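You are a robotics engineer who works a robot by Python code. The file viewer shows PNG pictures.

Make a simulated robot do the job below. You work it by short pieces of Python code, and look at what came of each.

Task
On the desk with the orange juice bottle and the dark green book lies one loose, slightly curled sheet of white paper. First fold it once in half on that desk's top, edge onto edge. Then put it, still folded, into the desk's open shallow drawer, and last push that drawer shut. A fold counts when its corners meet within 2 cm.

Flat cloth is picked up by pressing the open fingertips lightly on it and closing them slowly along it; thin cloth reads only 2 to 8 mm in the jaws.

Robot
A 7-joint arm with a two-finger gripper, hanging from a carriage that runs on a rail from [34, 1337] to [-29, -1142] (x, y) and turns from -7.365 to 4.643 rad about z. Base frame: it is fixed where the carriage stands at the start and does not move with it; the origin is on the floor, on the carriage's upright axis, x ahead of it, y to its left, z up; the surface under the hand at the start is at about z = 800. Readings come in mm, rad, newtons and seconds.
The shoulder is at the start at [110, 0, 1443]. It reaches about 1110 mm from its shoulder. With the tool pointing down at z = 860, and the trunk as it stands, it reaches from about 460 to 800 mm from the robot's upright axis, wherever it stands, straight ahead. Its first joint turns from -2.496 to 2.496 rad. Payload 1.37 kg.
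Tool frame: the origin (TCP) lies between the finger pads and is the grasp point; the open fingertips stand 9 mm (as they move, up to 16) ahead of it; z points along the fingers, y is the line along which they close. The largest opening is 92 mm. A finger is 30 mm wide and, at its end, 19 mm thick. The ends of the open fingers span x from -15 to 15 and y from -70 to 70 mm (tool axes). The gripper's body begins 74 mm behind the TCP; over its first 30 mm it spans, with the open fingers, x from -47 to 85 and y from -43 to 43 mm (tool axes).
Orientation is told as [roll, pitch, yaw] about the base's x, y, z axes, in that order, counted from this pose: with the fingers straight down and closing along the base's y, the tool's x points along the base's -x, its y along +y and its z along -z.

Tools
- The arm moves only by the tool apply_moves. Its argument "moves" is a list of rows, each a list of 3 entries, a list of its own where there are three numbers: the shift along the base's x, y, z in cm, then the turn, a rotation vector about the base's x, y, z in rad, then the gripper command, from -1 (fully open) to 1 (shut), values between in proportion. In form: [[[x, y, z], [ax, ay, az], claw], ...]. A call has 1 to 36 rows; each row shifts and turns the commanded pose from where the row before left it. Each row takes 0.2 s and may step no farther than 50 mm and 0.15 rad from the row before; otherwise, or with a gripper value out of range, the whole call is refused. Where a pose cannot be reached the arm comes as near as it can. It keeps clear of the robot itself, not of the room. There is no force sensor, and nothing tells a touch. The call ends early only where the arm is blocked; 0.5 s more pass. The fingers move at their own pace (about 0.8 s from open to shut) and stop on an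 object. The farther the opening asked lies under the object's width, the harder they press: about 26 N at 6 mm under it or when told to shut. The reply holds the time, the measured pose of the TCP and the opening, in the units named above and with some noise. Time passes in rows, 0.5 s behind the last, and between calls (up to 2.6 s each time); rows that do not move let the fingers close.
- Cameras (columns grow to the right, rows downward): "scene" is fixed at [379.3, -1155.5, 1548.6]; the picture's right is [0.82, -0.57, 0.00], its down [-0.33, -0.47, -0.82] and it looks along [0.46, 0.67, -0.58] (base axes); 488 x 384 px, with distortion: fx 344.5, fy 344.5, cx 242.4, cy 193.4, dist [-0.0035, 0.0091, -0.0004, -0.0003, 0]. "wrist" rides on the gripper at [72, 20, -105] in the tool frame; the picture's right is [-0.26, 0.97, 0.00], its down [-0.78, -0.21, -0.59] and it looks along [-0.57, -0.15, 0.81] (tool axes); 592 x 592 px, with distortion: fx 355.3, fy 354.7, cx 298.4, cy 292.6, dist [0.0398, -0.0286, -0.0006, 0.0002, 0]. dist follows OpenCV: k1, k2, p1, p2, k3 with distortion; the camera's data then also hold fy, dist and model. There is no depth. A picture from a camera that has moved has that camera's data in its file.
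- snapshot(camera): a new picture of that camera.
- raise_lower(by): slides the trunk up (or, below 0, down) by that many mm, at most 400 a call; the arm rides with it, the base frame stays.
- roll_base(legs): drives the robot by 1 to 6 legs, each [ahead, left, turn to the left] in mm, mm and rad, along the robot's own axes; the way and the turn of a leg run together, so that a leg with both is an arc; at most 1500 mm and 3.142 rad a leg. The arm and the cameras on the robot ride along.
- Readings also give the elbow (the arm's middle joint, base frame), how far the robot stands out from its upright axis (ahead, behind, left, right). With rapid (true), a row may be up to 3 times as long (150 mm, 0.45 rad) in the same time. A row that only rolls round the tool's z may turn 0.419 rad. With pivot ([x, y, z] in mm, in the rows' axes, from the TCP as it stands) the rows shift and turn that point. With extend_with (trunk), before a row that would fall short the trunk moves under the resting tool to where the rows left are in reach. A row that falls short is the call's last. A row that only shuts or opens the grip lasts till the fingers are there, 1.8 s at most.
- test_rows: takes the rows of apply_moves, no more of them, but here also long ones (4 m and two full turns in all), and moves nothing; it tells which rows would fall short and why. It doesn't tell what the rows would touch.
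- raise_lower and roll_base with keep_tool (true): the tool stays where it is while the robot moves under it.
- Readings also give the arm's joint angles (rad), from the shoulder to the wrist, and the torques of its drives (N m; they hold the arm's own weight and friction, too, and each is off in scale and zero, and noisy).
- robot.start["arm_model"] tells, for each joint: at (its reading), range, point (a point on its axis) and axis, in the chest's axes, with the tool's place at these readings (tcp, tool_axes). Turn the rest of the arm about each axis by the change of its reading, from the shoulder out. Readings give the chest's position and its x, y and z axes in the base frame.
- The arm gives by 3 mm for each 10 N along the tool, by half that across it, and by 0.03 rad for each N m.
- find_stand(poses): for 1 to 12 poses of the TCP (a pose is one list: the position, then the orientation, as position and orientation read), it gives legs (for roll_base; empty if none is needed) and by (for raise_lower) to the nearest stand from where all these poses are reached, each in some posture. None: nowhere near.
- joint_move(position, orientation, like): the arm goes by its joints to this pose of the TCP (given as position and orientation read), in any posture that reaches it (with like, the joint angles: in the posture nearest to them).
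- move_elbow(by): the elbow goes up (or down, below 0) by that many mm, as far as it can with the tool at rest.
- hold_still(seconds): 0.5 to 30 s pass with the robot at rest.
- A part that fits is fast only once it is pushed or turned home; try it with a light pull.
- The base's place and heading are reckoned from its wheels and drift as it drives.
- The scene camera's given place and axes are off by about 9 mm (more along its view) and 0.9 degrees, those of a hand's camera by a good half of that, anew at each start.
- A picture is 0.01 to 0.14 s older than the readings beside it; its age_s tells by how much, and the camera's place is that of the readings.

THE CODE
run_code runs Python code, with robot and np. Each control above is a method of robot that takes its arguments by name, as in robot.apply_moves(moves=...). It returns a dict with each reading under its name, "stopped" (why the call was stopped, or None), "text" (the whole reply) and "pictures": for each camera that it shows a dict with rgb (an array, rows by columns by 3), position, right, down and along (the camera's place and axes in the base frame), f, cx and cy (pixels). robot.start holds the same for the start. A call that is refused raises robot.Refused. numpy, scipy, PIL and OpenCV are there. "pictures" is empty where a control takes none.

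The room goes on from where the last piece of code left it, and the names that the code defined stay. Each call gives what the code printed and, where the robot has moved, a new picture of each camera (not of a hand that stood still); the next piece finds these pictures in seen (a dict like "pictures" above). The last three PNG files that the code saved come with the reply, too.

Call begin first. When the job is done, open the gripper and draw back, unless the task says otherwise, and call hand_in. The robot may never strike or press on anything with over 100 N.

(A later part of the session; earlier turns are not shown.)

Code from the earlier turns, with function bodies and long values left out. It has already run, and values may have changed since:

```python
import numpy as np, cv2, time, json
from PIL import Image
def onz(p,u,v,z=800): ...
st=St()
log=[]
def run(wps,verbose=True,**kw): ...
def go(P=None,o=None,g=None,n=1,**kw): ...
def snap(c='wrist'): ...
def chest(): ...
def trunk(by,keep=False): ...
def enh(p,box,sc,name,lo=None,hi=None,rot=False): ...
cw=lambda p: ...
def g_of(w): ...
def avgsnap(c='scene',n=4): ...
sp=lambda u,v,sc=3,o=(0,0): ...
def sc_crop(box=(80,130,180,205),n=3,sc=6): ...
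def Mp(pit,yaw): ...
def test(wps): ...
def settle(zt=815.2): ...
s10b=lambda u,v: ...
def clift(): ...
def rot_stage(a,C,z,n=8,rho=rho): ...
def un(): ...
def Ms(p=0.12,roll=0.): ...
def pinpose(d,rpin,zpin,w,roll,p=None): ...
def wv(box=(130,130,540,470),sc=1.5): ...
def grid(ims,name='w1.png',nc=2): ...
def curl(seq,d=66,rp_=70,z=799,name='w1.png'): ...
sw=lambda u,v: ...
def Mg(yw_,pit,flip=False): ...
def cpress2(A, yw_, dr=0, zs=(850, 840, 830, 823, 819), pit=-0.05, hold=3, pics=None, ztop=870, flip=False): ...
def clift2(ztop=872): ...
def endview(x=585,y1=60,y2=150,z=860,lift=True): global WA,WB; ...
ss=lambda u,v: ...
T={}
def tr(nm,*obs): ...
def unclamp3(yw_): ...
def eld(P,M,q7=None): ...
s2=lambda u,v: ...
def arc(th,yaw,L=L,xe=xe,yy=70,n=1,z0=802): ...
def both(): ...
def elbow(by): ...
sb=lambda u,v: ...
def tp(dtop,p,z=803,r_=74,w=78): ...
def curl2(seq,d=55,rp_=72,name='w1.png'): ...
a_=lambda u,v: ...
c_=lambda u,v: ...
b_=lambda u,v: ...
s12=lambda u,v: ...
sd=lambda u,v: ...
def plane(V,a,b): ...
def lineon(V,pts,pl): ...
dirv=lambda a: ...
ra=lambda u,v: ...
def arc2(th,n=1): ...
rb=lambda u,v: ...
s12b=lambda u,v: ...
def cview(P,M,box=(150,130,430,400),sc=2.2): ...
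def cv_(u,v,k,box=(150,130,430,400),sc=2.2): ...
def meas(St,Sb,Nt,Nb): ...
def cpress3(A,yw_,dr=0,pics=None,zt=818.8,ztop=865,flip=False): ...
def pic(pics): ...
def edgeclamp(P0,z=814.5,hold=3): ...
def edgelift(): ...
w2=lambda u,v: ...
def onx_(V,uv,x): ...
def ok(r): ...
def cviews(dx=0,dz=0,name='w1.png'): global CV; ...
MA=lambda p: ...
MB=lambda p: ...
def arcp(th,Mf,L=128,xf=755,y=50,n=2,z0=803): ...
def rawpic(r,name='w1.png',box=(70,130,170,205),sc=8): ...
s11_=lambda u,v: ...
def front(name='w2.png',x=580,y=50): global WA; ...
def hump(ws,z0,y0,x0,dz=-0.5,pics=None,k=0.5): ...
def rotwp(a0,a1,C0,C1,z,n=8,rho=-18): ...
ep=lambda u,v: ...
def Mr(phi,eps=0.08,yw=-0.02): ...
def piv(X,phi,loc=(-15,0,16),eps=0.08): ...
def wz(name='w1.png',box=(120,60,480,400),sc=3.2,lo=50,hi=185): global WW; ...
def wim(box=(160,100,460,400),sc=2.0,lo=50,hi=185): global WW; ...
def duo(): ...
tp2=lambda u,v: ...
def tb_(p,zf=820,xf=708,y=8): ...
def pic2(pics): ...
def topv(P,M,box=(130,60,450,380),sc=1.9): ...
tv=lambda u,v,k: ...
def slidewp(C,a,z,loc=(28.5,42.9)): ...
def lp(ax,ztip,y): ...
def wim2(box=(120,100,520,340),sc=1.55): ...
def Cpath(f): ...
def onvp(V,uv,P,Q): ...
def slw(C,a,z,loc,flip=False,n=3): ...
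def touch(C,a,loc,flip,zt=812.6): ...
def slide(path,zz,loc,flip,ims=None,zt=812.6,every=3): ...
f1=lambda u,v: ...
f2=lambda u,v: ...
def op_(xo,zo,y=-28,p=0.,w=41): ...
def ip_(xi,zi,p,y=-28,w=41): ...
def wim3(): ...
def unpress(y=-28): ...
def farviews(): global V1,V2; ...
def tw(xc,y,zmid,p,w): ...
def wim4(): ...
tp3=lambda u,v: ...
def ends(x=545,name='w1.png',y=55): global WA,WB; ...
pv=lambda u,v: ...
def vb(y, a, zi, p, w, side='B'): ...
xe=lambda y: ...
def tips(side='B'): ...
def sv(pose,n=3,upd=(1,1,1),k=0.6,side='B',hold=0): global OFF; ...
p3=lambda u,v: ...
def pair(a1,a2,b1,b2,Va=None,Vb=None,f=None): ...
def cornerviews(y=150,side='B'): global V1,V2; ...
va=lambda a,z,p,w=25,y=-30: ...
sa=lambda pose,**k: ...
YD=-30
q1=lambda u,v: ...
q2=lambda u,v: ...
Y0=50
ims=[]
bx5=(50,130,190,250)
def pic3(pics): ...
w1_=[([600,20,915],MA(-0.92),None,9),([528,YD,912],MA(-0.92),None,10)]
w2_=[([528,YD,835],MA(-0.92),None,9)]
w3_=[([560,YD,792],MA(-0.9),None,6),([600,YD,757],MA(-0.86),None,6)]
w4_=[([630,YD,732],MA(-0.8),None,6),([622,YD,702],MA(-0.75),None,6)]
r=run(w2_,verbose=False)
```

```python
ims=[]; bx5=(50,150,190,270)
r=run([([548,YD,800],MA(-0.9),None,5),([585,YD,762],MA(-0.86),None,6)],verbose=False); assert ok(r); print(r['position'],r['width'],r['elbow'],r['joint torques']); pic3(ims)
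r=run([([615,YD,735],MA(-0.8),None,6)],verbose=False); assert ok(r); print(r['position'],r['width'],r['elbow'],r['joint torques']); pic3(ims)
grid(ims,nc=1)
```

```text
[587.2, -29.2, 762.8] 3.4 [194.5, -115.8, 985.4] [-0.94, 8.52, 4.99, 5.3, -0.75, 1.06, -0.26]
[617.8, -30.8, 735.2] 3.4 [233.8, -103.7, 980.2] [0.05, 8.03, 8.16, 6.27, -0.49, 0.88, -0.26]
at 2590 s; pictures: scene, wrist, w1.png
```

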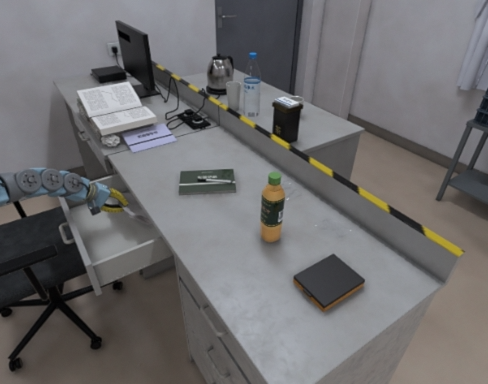

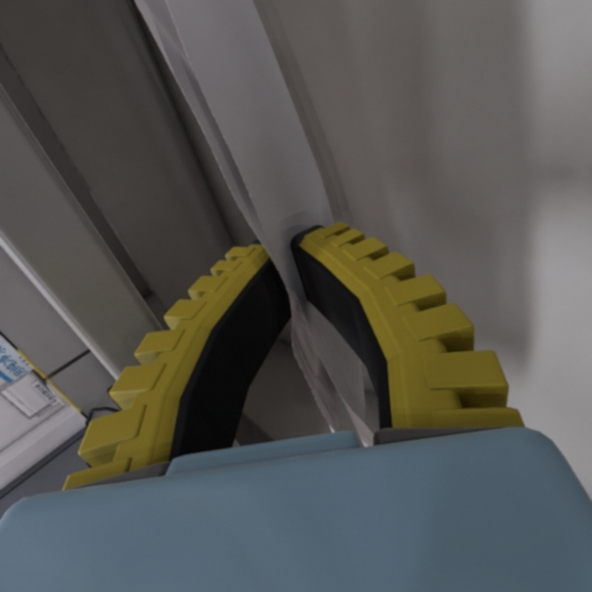

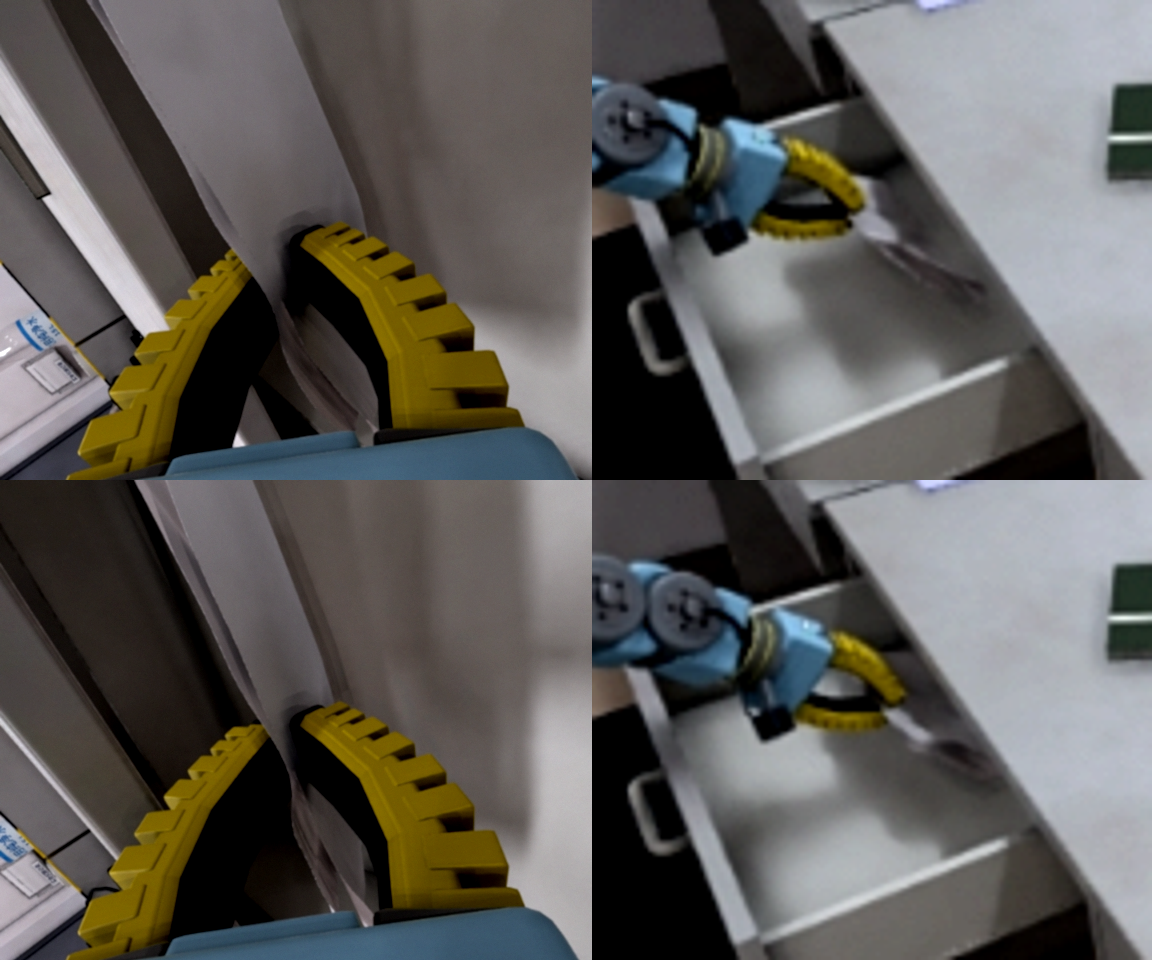

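```python
ims=[]
r=run([(None,None,g_of(9),3),(None,None,None,1)],verbose=False); assert ok(r); print(r['width'])
r=run([([610,YD,715],MA(-0.78),None,5),([604,YD,694],MA(-0.72),None,6)],verbose=False); assert ok(r); print(r['position'],r['width'],r['elbow'],r['joint torques']); pic3(ims)
r=run([(None,None,g_of(18),3),(None,None,g_of(28),3),(None,None,None,1)],verbose=False); assert ok(r); print(r['position'],r['width'],r['joint torques']); pic3(ims)
grid(ims,nc=1)
```

```text
10.4
[606.8, -30.3, 693.3] 10.4 [241.6, -94.1, 972.4] [-1.33, 9.37, 8.27, 7.3, -0.47, 0.81, -0.29]
[606.7, -30.0, 693.3] 29.4 [-0.13, 10.42, 8.42, 6.31, -0.51, 0.85, -0.2]
at 2597 s; pictures: scene, wrist, w1.png
```

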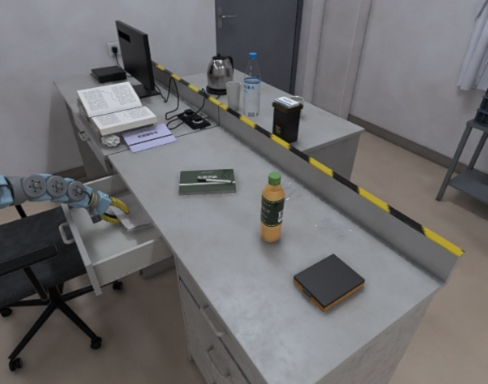

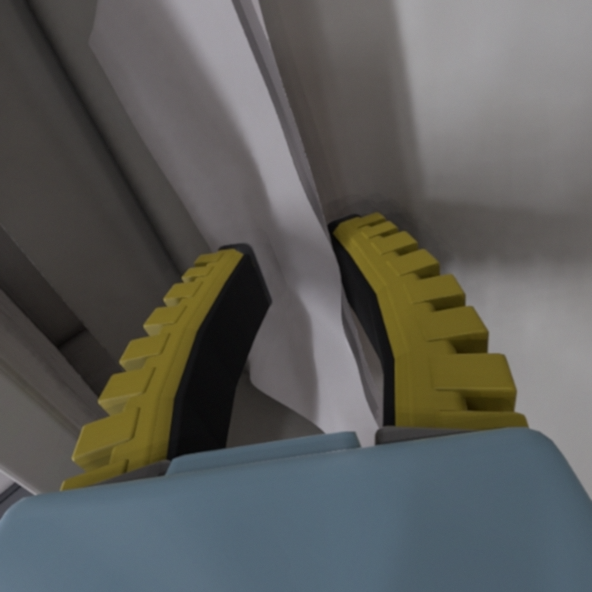

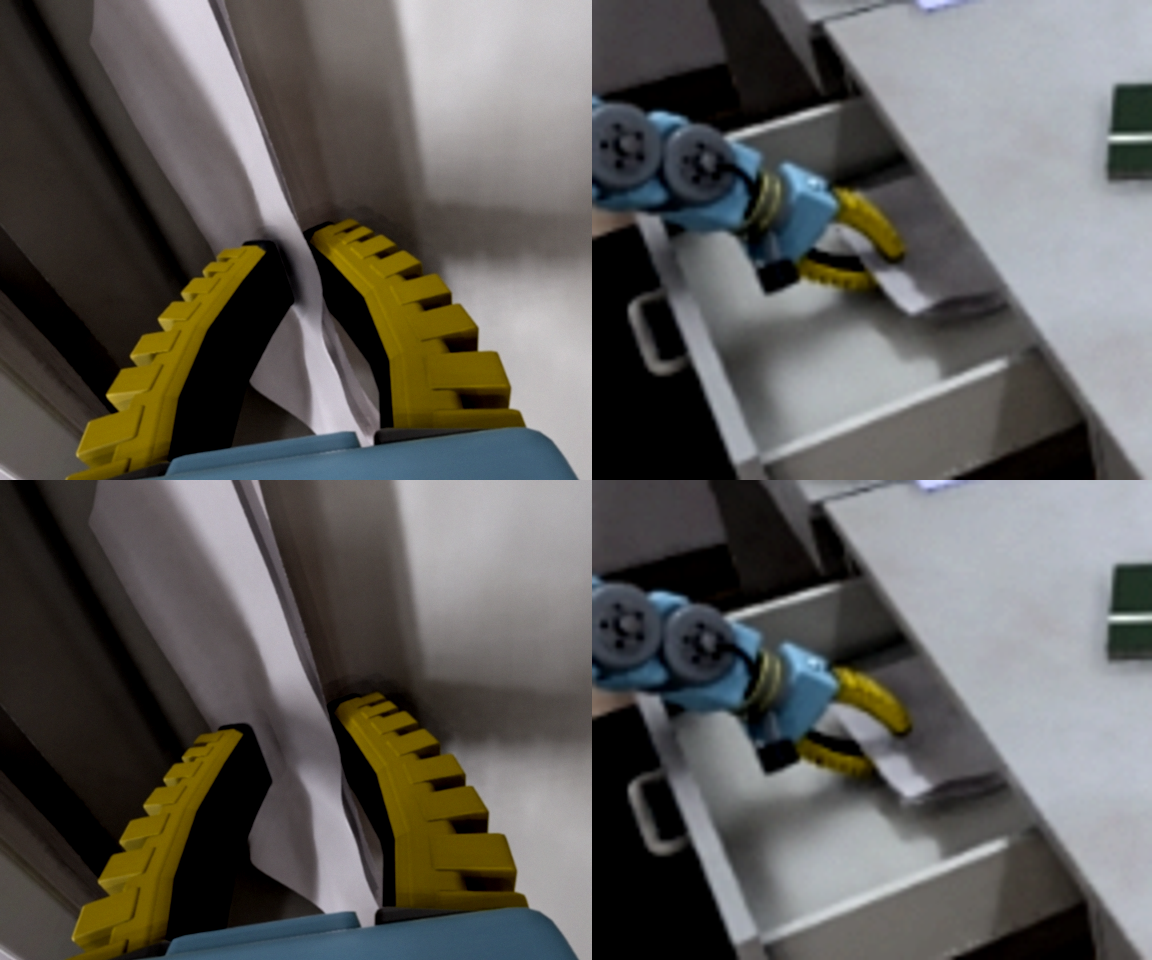

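```python
ims=[]
wa=[([585,YD,693],MA(-0.63),None,6)]; wb=[([562,YD,695],MA(-0.52),None,6)]
assert test(wa+wb)
r=run(wa,verbose=False); assert ok(r); print(r['position'],r['width'],r['elbow'],r['joint torques']); pic3(ims)
r=run(wb,verbose=False); assert ok(r); print(r['position'],r['width'],r['elbow'],r['joint torques']); pic3(ims)
grid(ims,nc=1)
```

```text
every row is in reach
[586.6, -29.3, 692.0] 29.4 [242.2, -107.6, 979.8] [0.92, 10.68, 8.04, 5.72, -0.69, 0.99, -0.08]
[565.0, -30.4, 693.5] 29.4 [241.7, -113.0, 991.5] [-0.62, 10.06, 8.31, 6.31, -0.45, 0.79, -0.26]
at 2601 s; pictures: scene, wrist, w1.png
```

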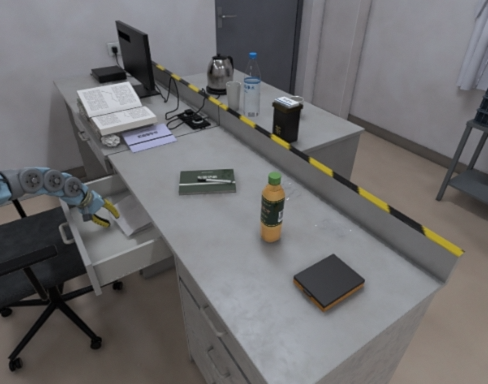

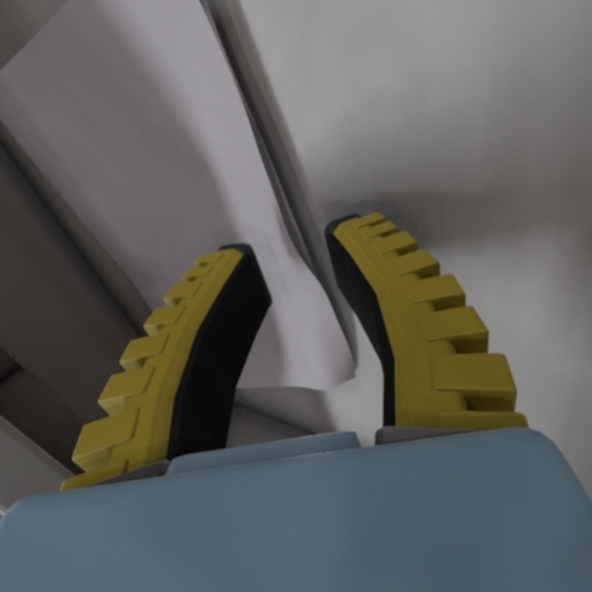

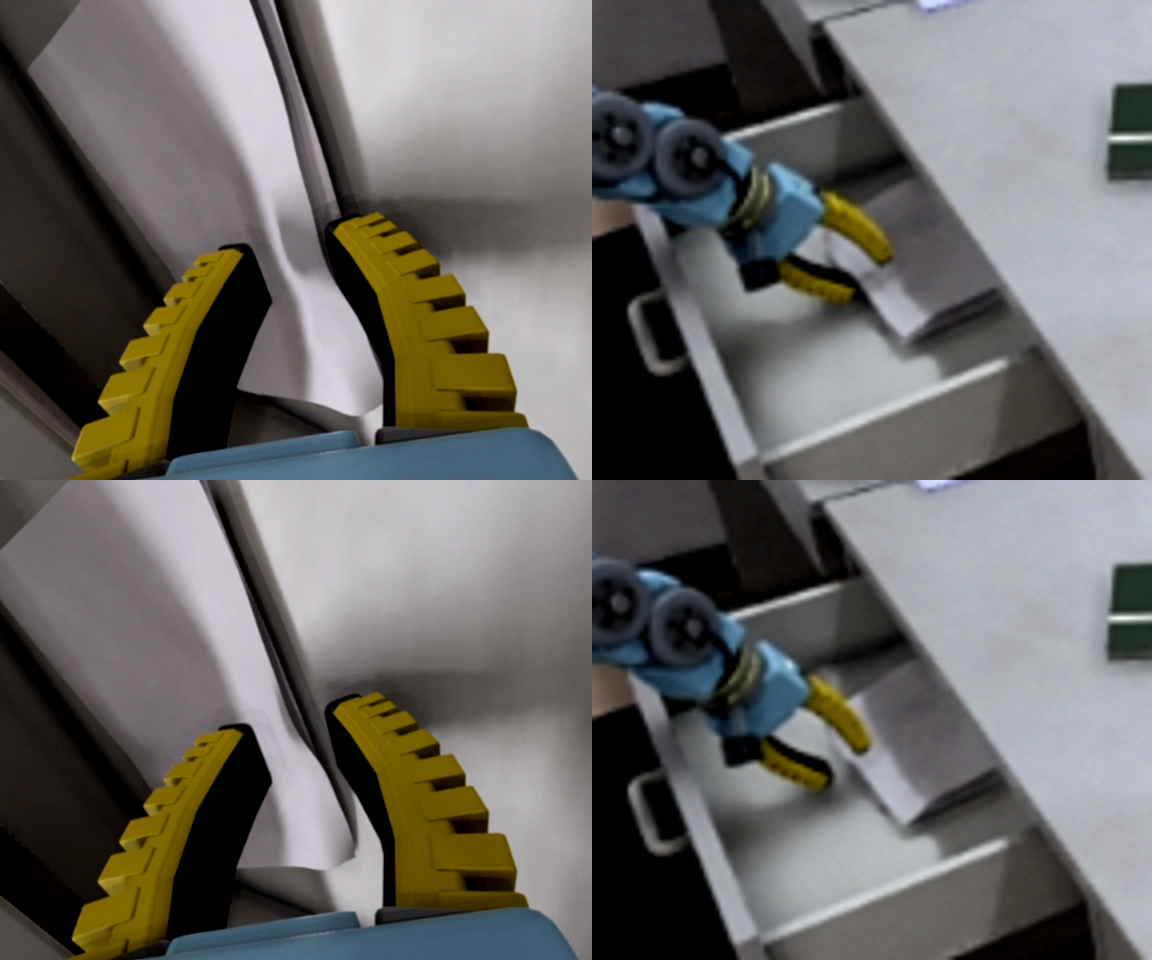

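```python
r=go([555,YD,730],MA(-0.45),n=5,verbose=False); assert ok(r)
DV=[];ims=[]
def dview(P,M,n=6,g=None,box=(170,130,430,390),sc=2.3,lo=50,hi=175):
    r=go(P,M,g=g,n=n,verbose=False); assert ok(r); r=run([(None,None,None,1)],verbose=False)
    Wx=cw(avgsnap('wrist',3)); DV.append(Wx)
    im=np.clip((Wx['rgb'][box[1]:box[3],box[0]:box[2]].astype(float)-lo)/(hi-lo),0,1)*255
    ims.append(np.array(Image.fromarray(im.astype(np.uint8)).resize((int(im.shape[1]*sc),int(im.shape[0]*sc)),Image.BICUBIC)))
assert test([([555,-125,730],MA(-0.5),None,1),([555,50,730],MA(-0.5),None,1),([555,50,800],MA(-0.3),None,1),([560,60,790],Mp(-0.1,0),None,1),([560,-140,790],Mp(-0.1,0),None,1)])
dview([555,-125,730],MA(-0.5),g=g_of(50),n=8)
dview([555,50,730],MA(-0.5),n=12)
r=go([555,50,810],MA(-0.3),n=6,verbose=False); assert ok(r)
dview([575,60,790],Mp(-0.05,0),n=14,g=-1)
dview([575,-145,790],Mp(-0.05,0),n=12)
grid(ims); print(log[-1]['elbow'],log[-1]['chest position'])
```

```text
every row is in reach
[337.2, -105.5, 1026.8] [0.2, -0.1, 1438.0]
at 2616 s; pictures: scene, wrist, w1.png
```

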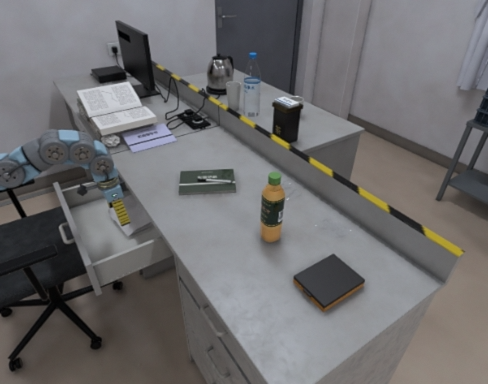

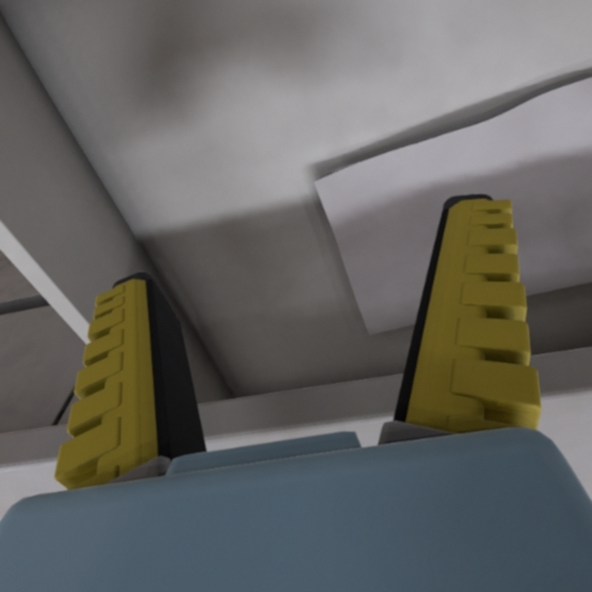

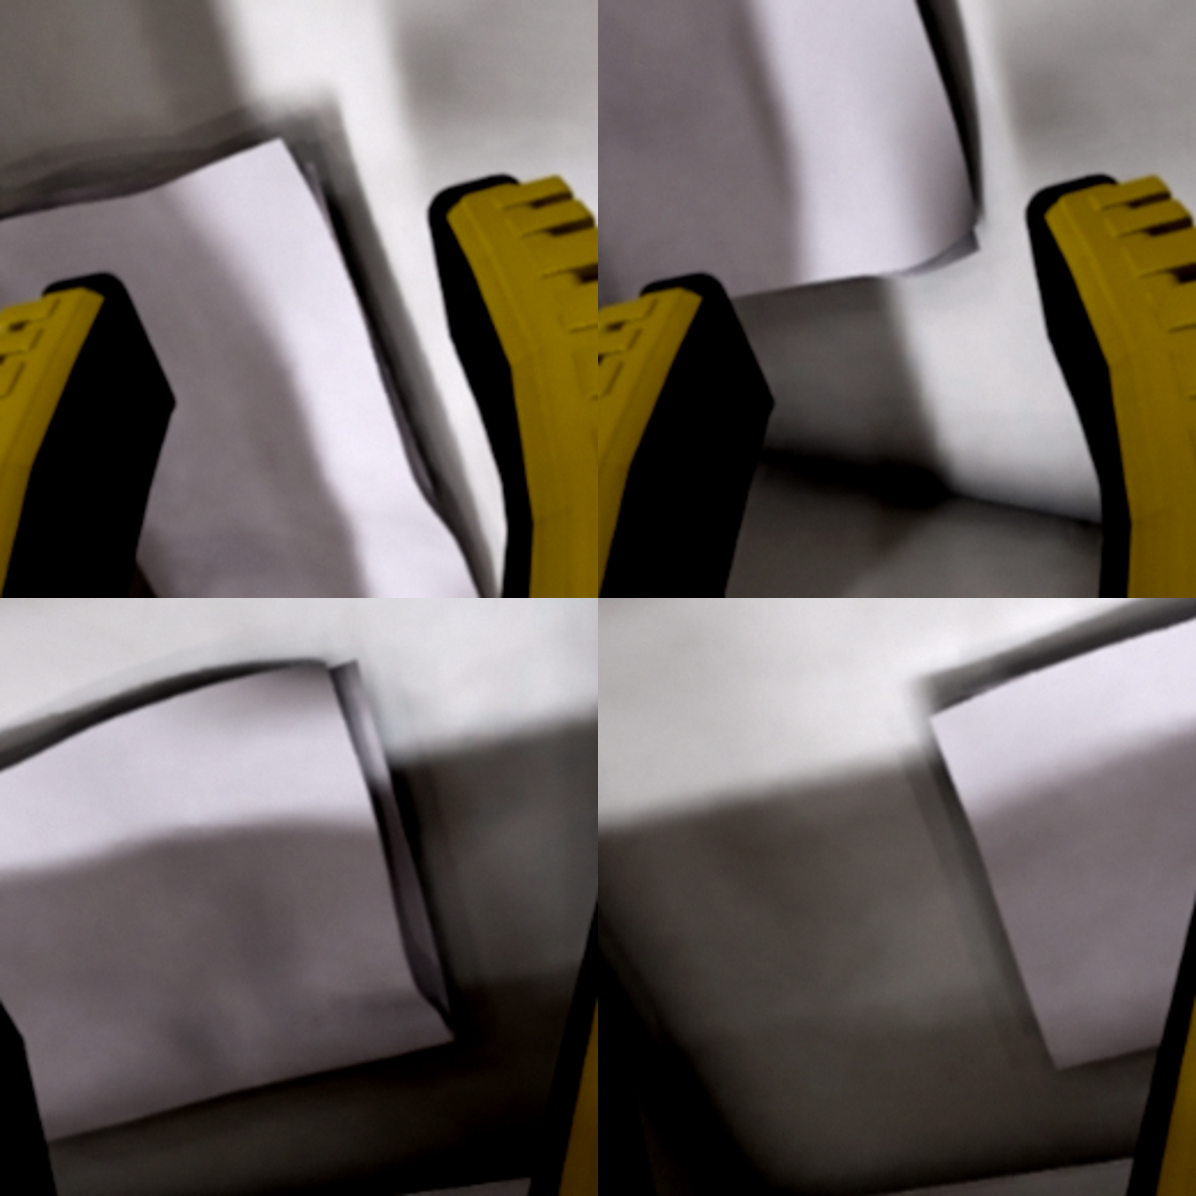

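```python
dv=lambda u,v,k: sp(u-598*(k%2),v-598*(k//2),2.3,(170,130))
tr('Af',(DV[1],*dv(979,250,1)),(DV[2],*dv(356,660,2))); tr('Bf',(DV[1],*dv(975,226,1)),(DV[2],*dv(328,666,2))); print(T['Bf']-T['Af'],np.linalg.norm(T['Bf']-T['Af']))
tr('Bn',(DV[0],*dv(280,137,0)),(DV[3],*dv(929,718,3)))
for z in (T['Af'][2],T['Bn'][2]-8,T['Bn'][2]-4): 
    A=onz(DV[0],*dv(312,163,0),z); print(A.round(1),np.linalg.norm(A-T['Bn']).round(1))
dview([570,-150,745],Mp(-0.3,0),n=6,box=(220,150,400,330),sc=3.3)
enh(DV[0],(250,150,340,240),6.6,'w2.png',50,175); grid(ims[-1:],nc=1)
```

```text
Af [583.   79.3 645.9] [1.3, 1.3]
Bf [581.6  71.1 647.7] [1.0, 1.0]
[-1.378 -8.183  1.809] 8.49326100221466
Bn [ 589.6 -136.   665.2] [1.2, 1.2]
[ 597.5 -121.1  645.9] 25.7
[ 589.9 -126.2  657.2] 12.7
[ 587.3 -128.   661.2] 9.2
at 2618 s; pictures: scene, wrist, w2.png, w1.png
```

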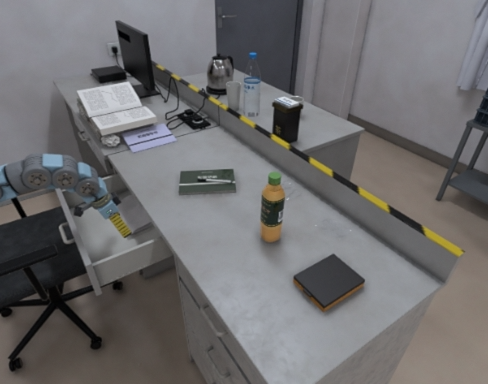

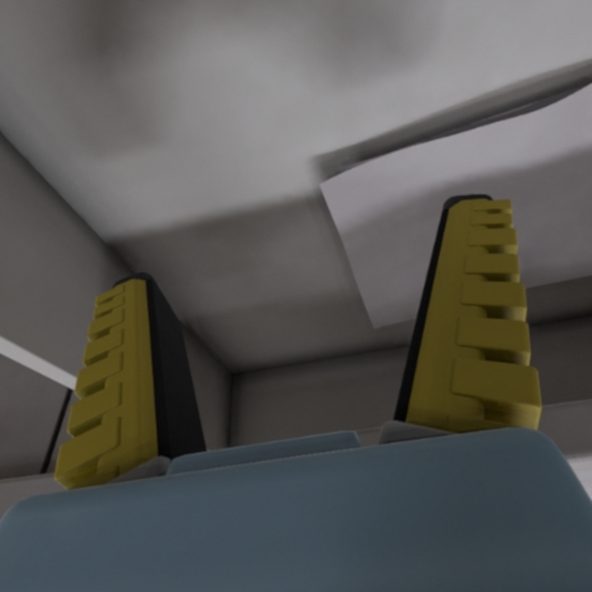

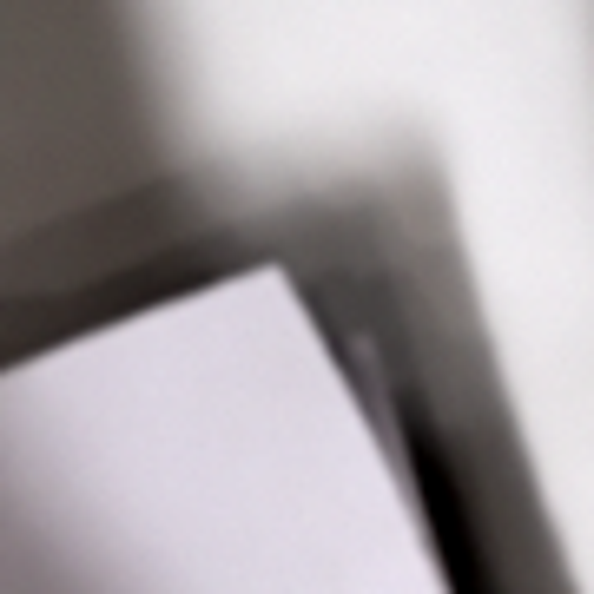

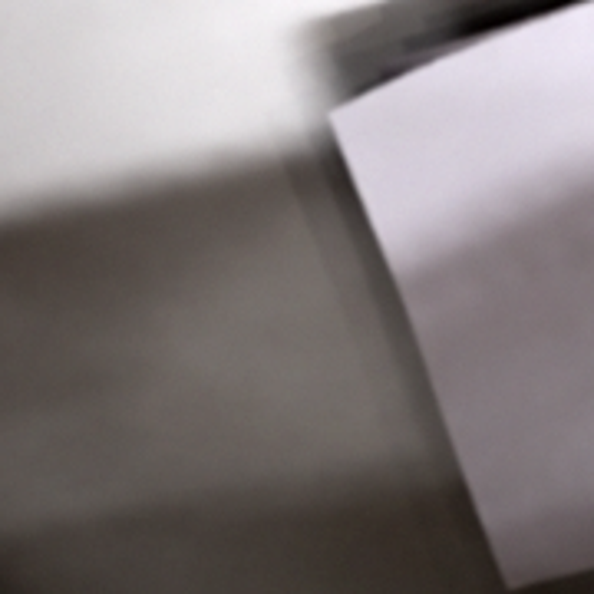

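```python
dview([575,-95,735],Mp(-0.4,-0.35),n=8,box=(150,150,330,330),sc=4.5,lo=40,hi=150); grid(ims[-1:],nc=1)
enh(DV[4],(290,140,380,230),6.6,'w2.png',40,150)
tr('An',(DV[0],*sp(367,333,6.6,(250,150))),(DV[4],*sp(374,72,3.3,(220,150))))
tr('Bn',(DV[0],*sp(278,261,6.6,(250,150))),(DV[4],*sp(328,117,3.3,(220,150)))); print(T['Bn']-T['An'],np.linalg.norm(T['Bn']-T['An']))
```

```text
An [ 589.1 -127.1  658.4] [0.1, 0.1]
Bn [ 591.8 -135.8  663.1] [0.3, 0.3]
[ 2.782 -8.684  4.762] 10.28681806045845
at 2620 s; pictures: scene, wrist, w1.png, w2.png
```

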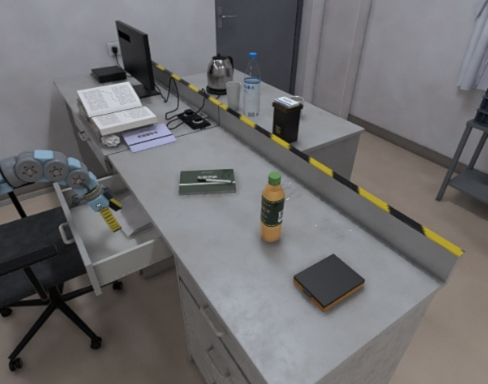

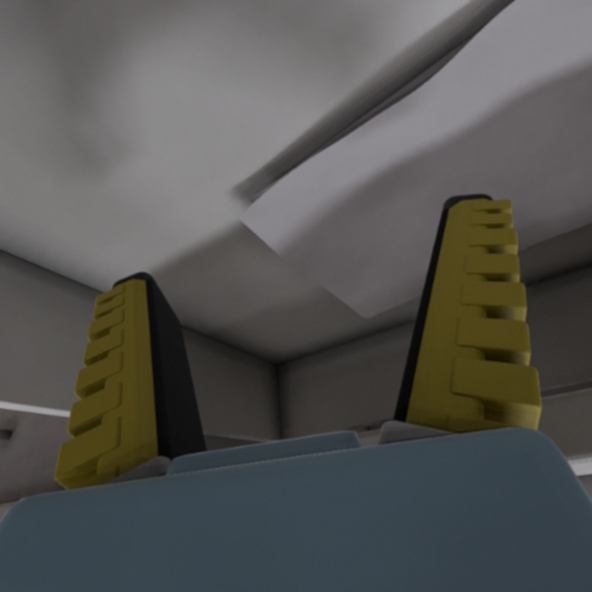

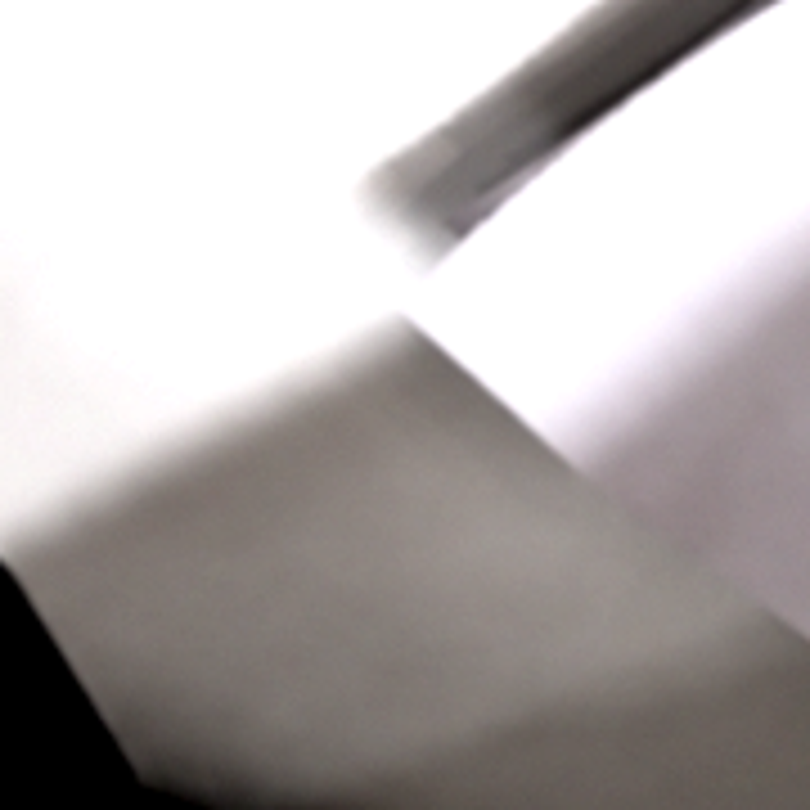

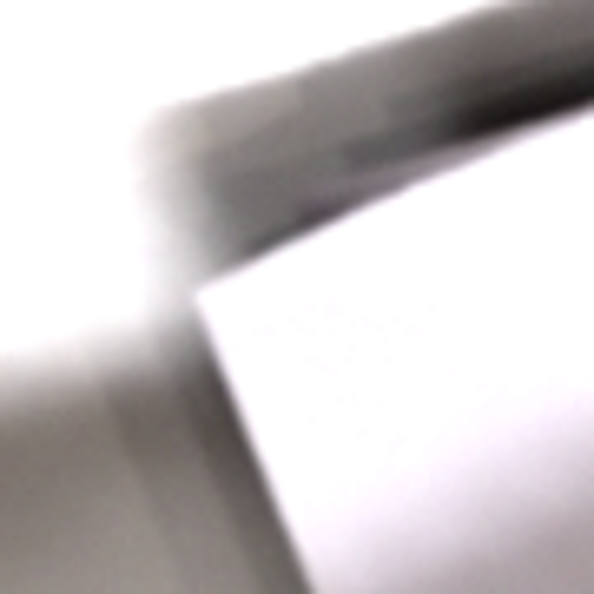

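```python
r=go([565,-90,800],Mp(-0.35,-0.2),n=6,verbose=False); assert ok(r)
r=go([550,-60,880],Mp(-0.3,0),n=6,verbose=False); assert ok(r); print(r['elbow'],r['joint angles'])
for P,p in [([440,-50,880],-0.1),([400,-50,860],-0.2),([400,-50,860],-0.45),([385,-50,750],-0.45),([385,-50,750],-0.6)]:
    print(P,p,end=' '); test([(P,Mp(p,0),None,1)])
```

```text
[267.0, -47.8, 1028.1] [0.169, -0.002, 0.059, 0.586, 0.175, -0.672, -0.051]
[440, -50, 880] -0.1 every row is in reach
[400, -50, 860] -0.2 would fall short: row 1 (row 1: joint 3, 4 at its end (1 is at the shoulder); short by 44.0 mm and 0.017 rad; the last pose is in reach with the trunk moved by 50.0 mm; with extend_with the robot looks for a place from which the rows are in reach)
[400, -50, 860] -0.45 would fall short: row 1 (row 1: joint 3, 4 at its end (1 is at the shoulder); short by 70.0 mm and 0.07 rad; the last pose is in reach with the trunk moved by 50.0 mm; with extend_with the robot looks for a place from which the rows are in reach)
[385, -50, 750] -0.45 every row is in reach
[385, -50, 750] -0.6 every row is in reach
at 2624 s; pictures: scene, wrist
```

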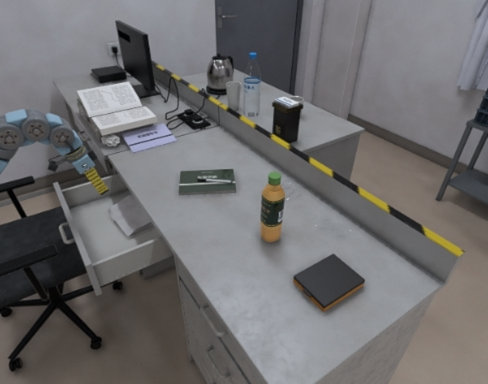

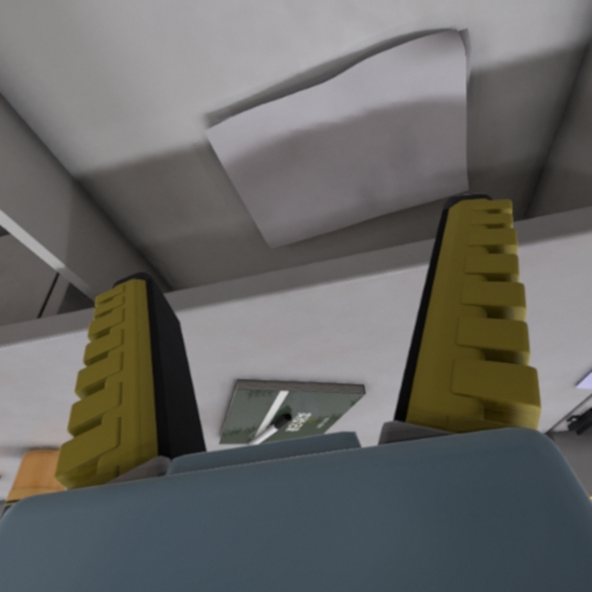

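```python
trunk(70,True); print(chest(),log[-1]['elbow'])
wps=[([430,-50,880],Mp(-0.05,0),None,10)]
assert test(wps+[([385,-50,840],Mp(-0.15,0),None,1)])
r=run(wps,verbose=False); assert ok(r); print(r['elbow'],r['chest position'])
V1=cw(avgsnap('wrist',3)); enh(V1,(0,0,592,440),2,'w1.png',20,180)
r=go([385,-50,840],Mp(-0.15,0),n=8,verbose=False); assert ok(r); print(r['elbow'],r['chest position'])
V2=cw(avgsnap('wrist',3)); enh(V2,(0,0,592,440),2,'w2.png',20,180)
```

```text
t 2625.4 pos [551.4, -61.1, 877.6] ori [-0.009, -0.308, 0.001] w 91.5 stop None
  q [0.134, -0.012, 0.079, 0.527, 0.185, -0.585, -0.042] tau [0.02, 14.03, -0.41, 6.88, -0.04, 0.62, -0.11] elbow [254.2, -50.7, 1069.5] trunk [-424.0, 157.0]
[  -1.3    0.7 1506.3] [267.0, -47.8, 1028.1]
every row is in reach
[200.0, -82.0, 1081.7] [0.1, 0.1, 1506.1]
[128.5, -119.4, 1092.7] [0.7, -0.1, 1506.4]
at 2630 s; pictures: scene, wrist, w1.png, w2.png
```

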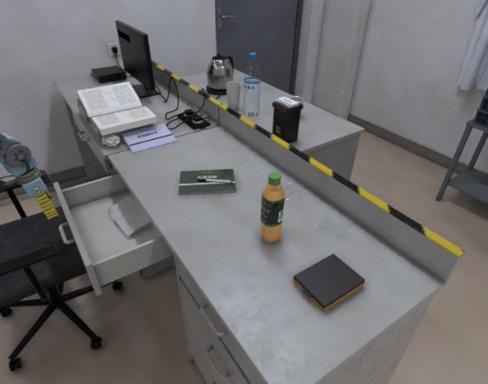

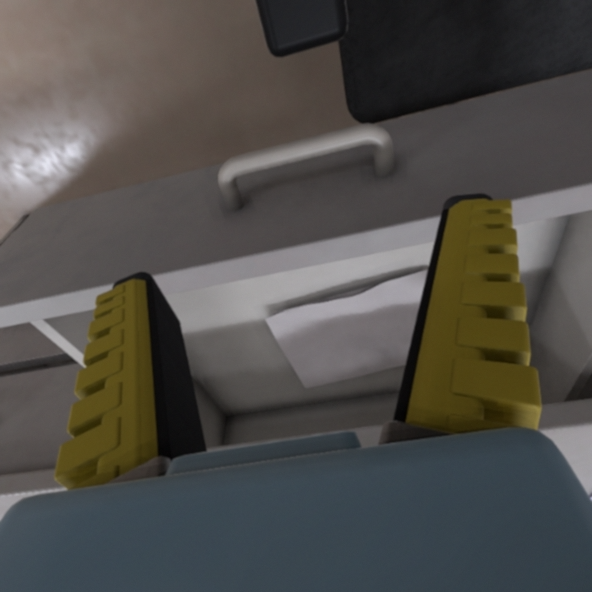

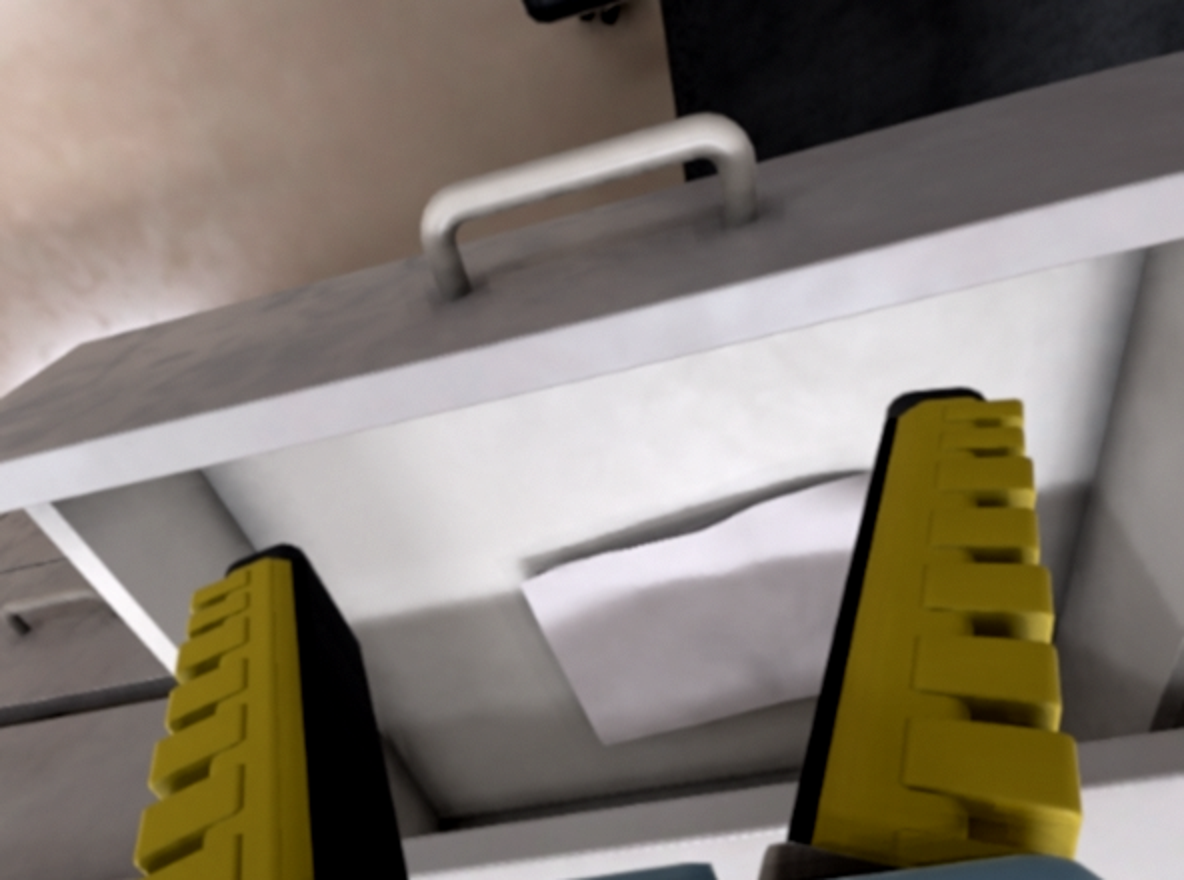

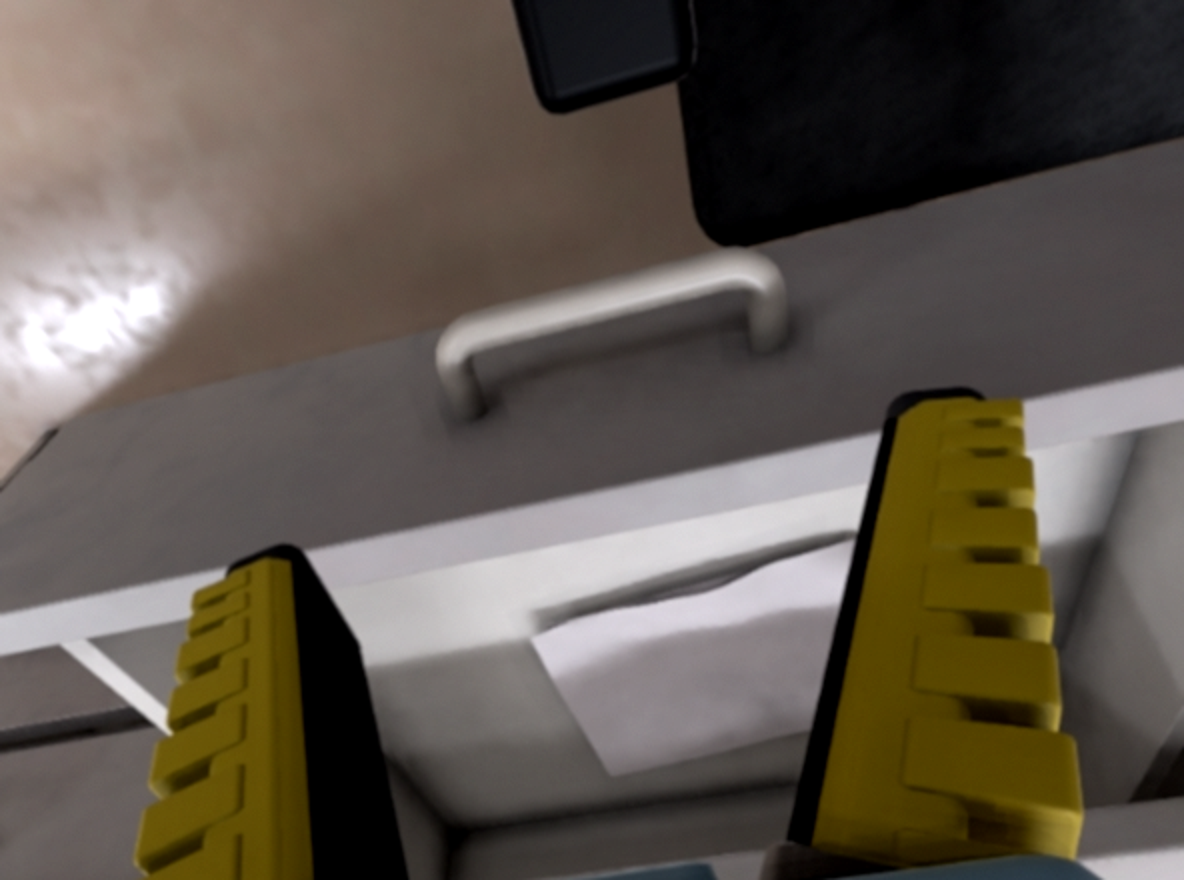

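```python
h=lambda u,v: sp(u,v,2,(0,0))
tr('h1',(V1,*h(455,288)),(V2,*h(468,408))); tr('h2',(V1,*h(741,214)),(V2,*h(769,340)))
tr('c1',(V1,*h(440,213)),(V2,*h(455,340))); tr('c2',(V1,*h(722,133)),(V2,*h(755,267)))
tr('arm',(V1,*h(540,22)),(V2,*h(556,112))); tr('pb',(V1,*h(82,343)),(V2,*h(60,430)))
print('top outer',lineon(V2,[h(20,608),h(450,520),h(850,438),h(1170,371)],plane(V1,h(20,458),h(1170,176))))
print('top inner',lineon(V2,[h(20,650),h(450,568),h(850,487),h(1170,426)],plane(V1,h(20,508),h(1170,243))))
print('desk top/bot',[onz(V1,*h(*p),800).round(0) for p in [(430,874),(1150,775)]],[onz(V1,*h(*p),772).round(0) for p in [(430,836),(1150,733)]])
```

```text
h1 [419.  -98.9 707.8] [1.0, 1.0]
h2 [421.6   6.  710.2] [0.4, 0.4]
c1 [395.1 -94.3 706.1] [0.6, 0.6]
c2 [396.6   3.5 710.3] [0.0, 0.0]
arm [355.7 -47.9 641. ] [0.1, 0.1]
pb [ 409.9 -285.5  655.5] [2.9, 2.9]
top outer [array([ 420., -254.,  762.]), array([ 423., -102.,  764.]), array([425.,  16., 767.]), array([427.,  95., 769.])]
top inner [array([ 436., -268.,  763.]), array([ 439., -109.,  767.]), array([443.,  16., 767.]), array([444.,  99., 770.])]
desk top/bot [array([ 649., -191.,  800.]), array([659., 132., 800.])] [array([ 660., -200.,  772.]), array([671., 150., 772.])]
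at 2630 s; pictures: none, as the robot has not moved
```

```python
MD=Mp(-0.6,-0.025); dp=lambda x:[x,-46-0.025*(x-402),749]
wps=[([375,-46,790],Mp(-0.35,-0.025),g_of(18),7),(dp(378),MD,None,7)]
assert test(wps+[(dp(500),MD,None,1),(dp(650),MD,None,1)])
r=run(wps,verbose=False); assert ok(r); print(r['position'],r['width'],r['elbow'],r['joint torques'])
ims=[]; pic3(ims)
for x in (395,405,415,430):
    r=go(dp(x),n=4,verbose=False); assert ok(r); print(x,r['position'],r['width'],r['joint torques'])
pic3(ims); grid(ims,nc=1)
```

```text
every row is in reach
[378.9, -47.3, 748.2] 19.4 [30.5, -89.0, 1042.8] [0.35, 0.82, 1.84, 7.81, -0.29, 0.74, -0.17]
395 [396.9, -46.3, 748.8] 19.4 [-0.6, 3.33, 1.29, 8.51, -0.42, 0.9, -0.12]
405 [405.7, -46.1, 748.2] 17.0 [-0.54, 10.2, 2.62, 11.37, -0.43, 2.57, -0.17]
415 [414.6, -45.9, 747.9] 18.9 [-0.54, 10.2, 3.47, 10.85, -0.39, 2.8, -0.12]
430 [429.3, -46.5, 747.4] 18.9 [-0.18, 15.13, 3.73, 16.04, -0.62, 4.23, -0.25]
at 2638 s; pictures: scene, wrist, w1.png
```

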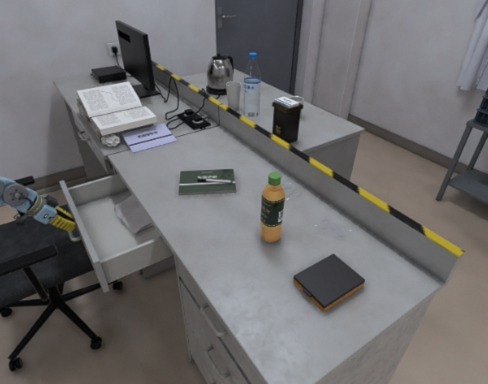

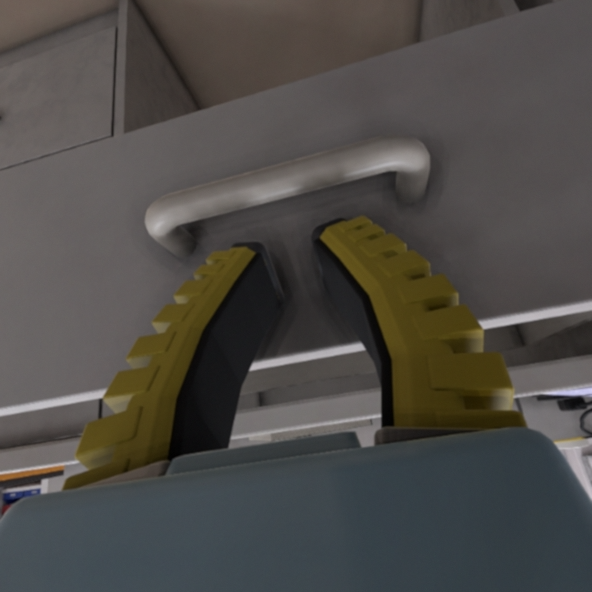

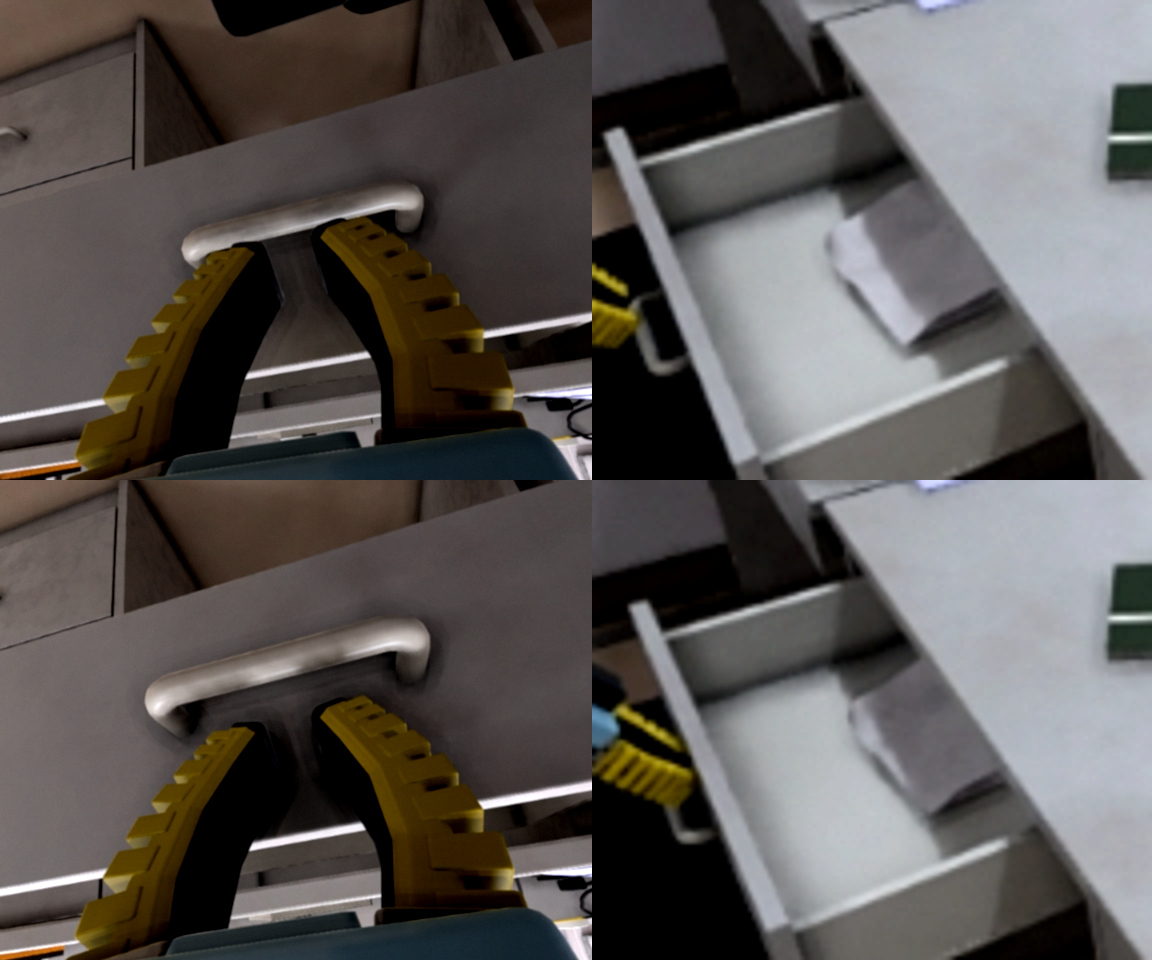

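```python
ims=[]
for x in (470,510,550,585,610):
    r=go(dp(x),n=8,verbose=False); assert ok(r); print(x,r['position'],r['width'],r['joint torques'],r['elbow'])
    if x in (510,610): pic3(ims)
grid(ims,nc=1)
```

```text
470 [470.0, -47.7, 746.7] 18.9 [-0.33, 17.08, 5.43, 15.32, -0.66, 4.03, -0.24] [115.3, -92.5, 1029.4]
510 [508.9, -48.9, 746.4] 18.9 [-0.9, 19.47, 6.41, 14.68, -0.8, 4.26, -0.16] [154.5, -87.3, 1028.0]
550 [549.9, -49.7, 746.1] 18.9 [-0.39, 22.39, 5.18, 15.42, -0.61, 4.32, -0.22] [193.8, -84.4, 1026.6]
585 [585.4, -51.6, 746.7] 18.9 [-1.21, 23.57, 7.42, 16.46, -0.32, 4.39, -0.23] [229.3, -80.4, 1026.4]
610 [610.8, -51.8, 747.2] 18.9 [-0.02, 26.66, 9.25, 16.04, -0.55, 4.84, -0.06] [258.9, -74.8, 1029.4]
at 2648 s; pictures: scene, wrist, w1.png
```

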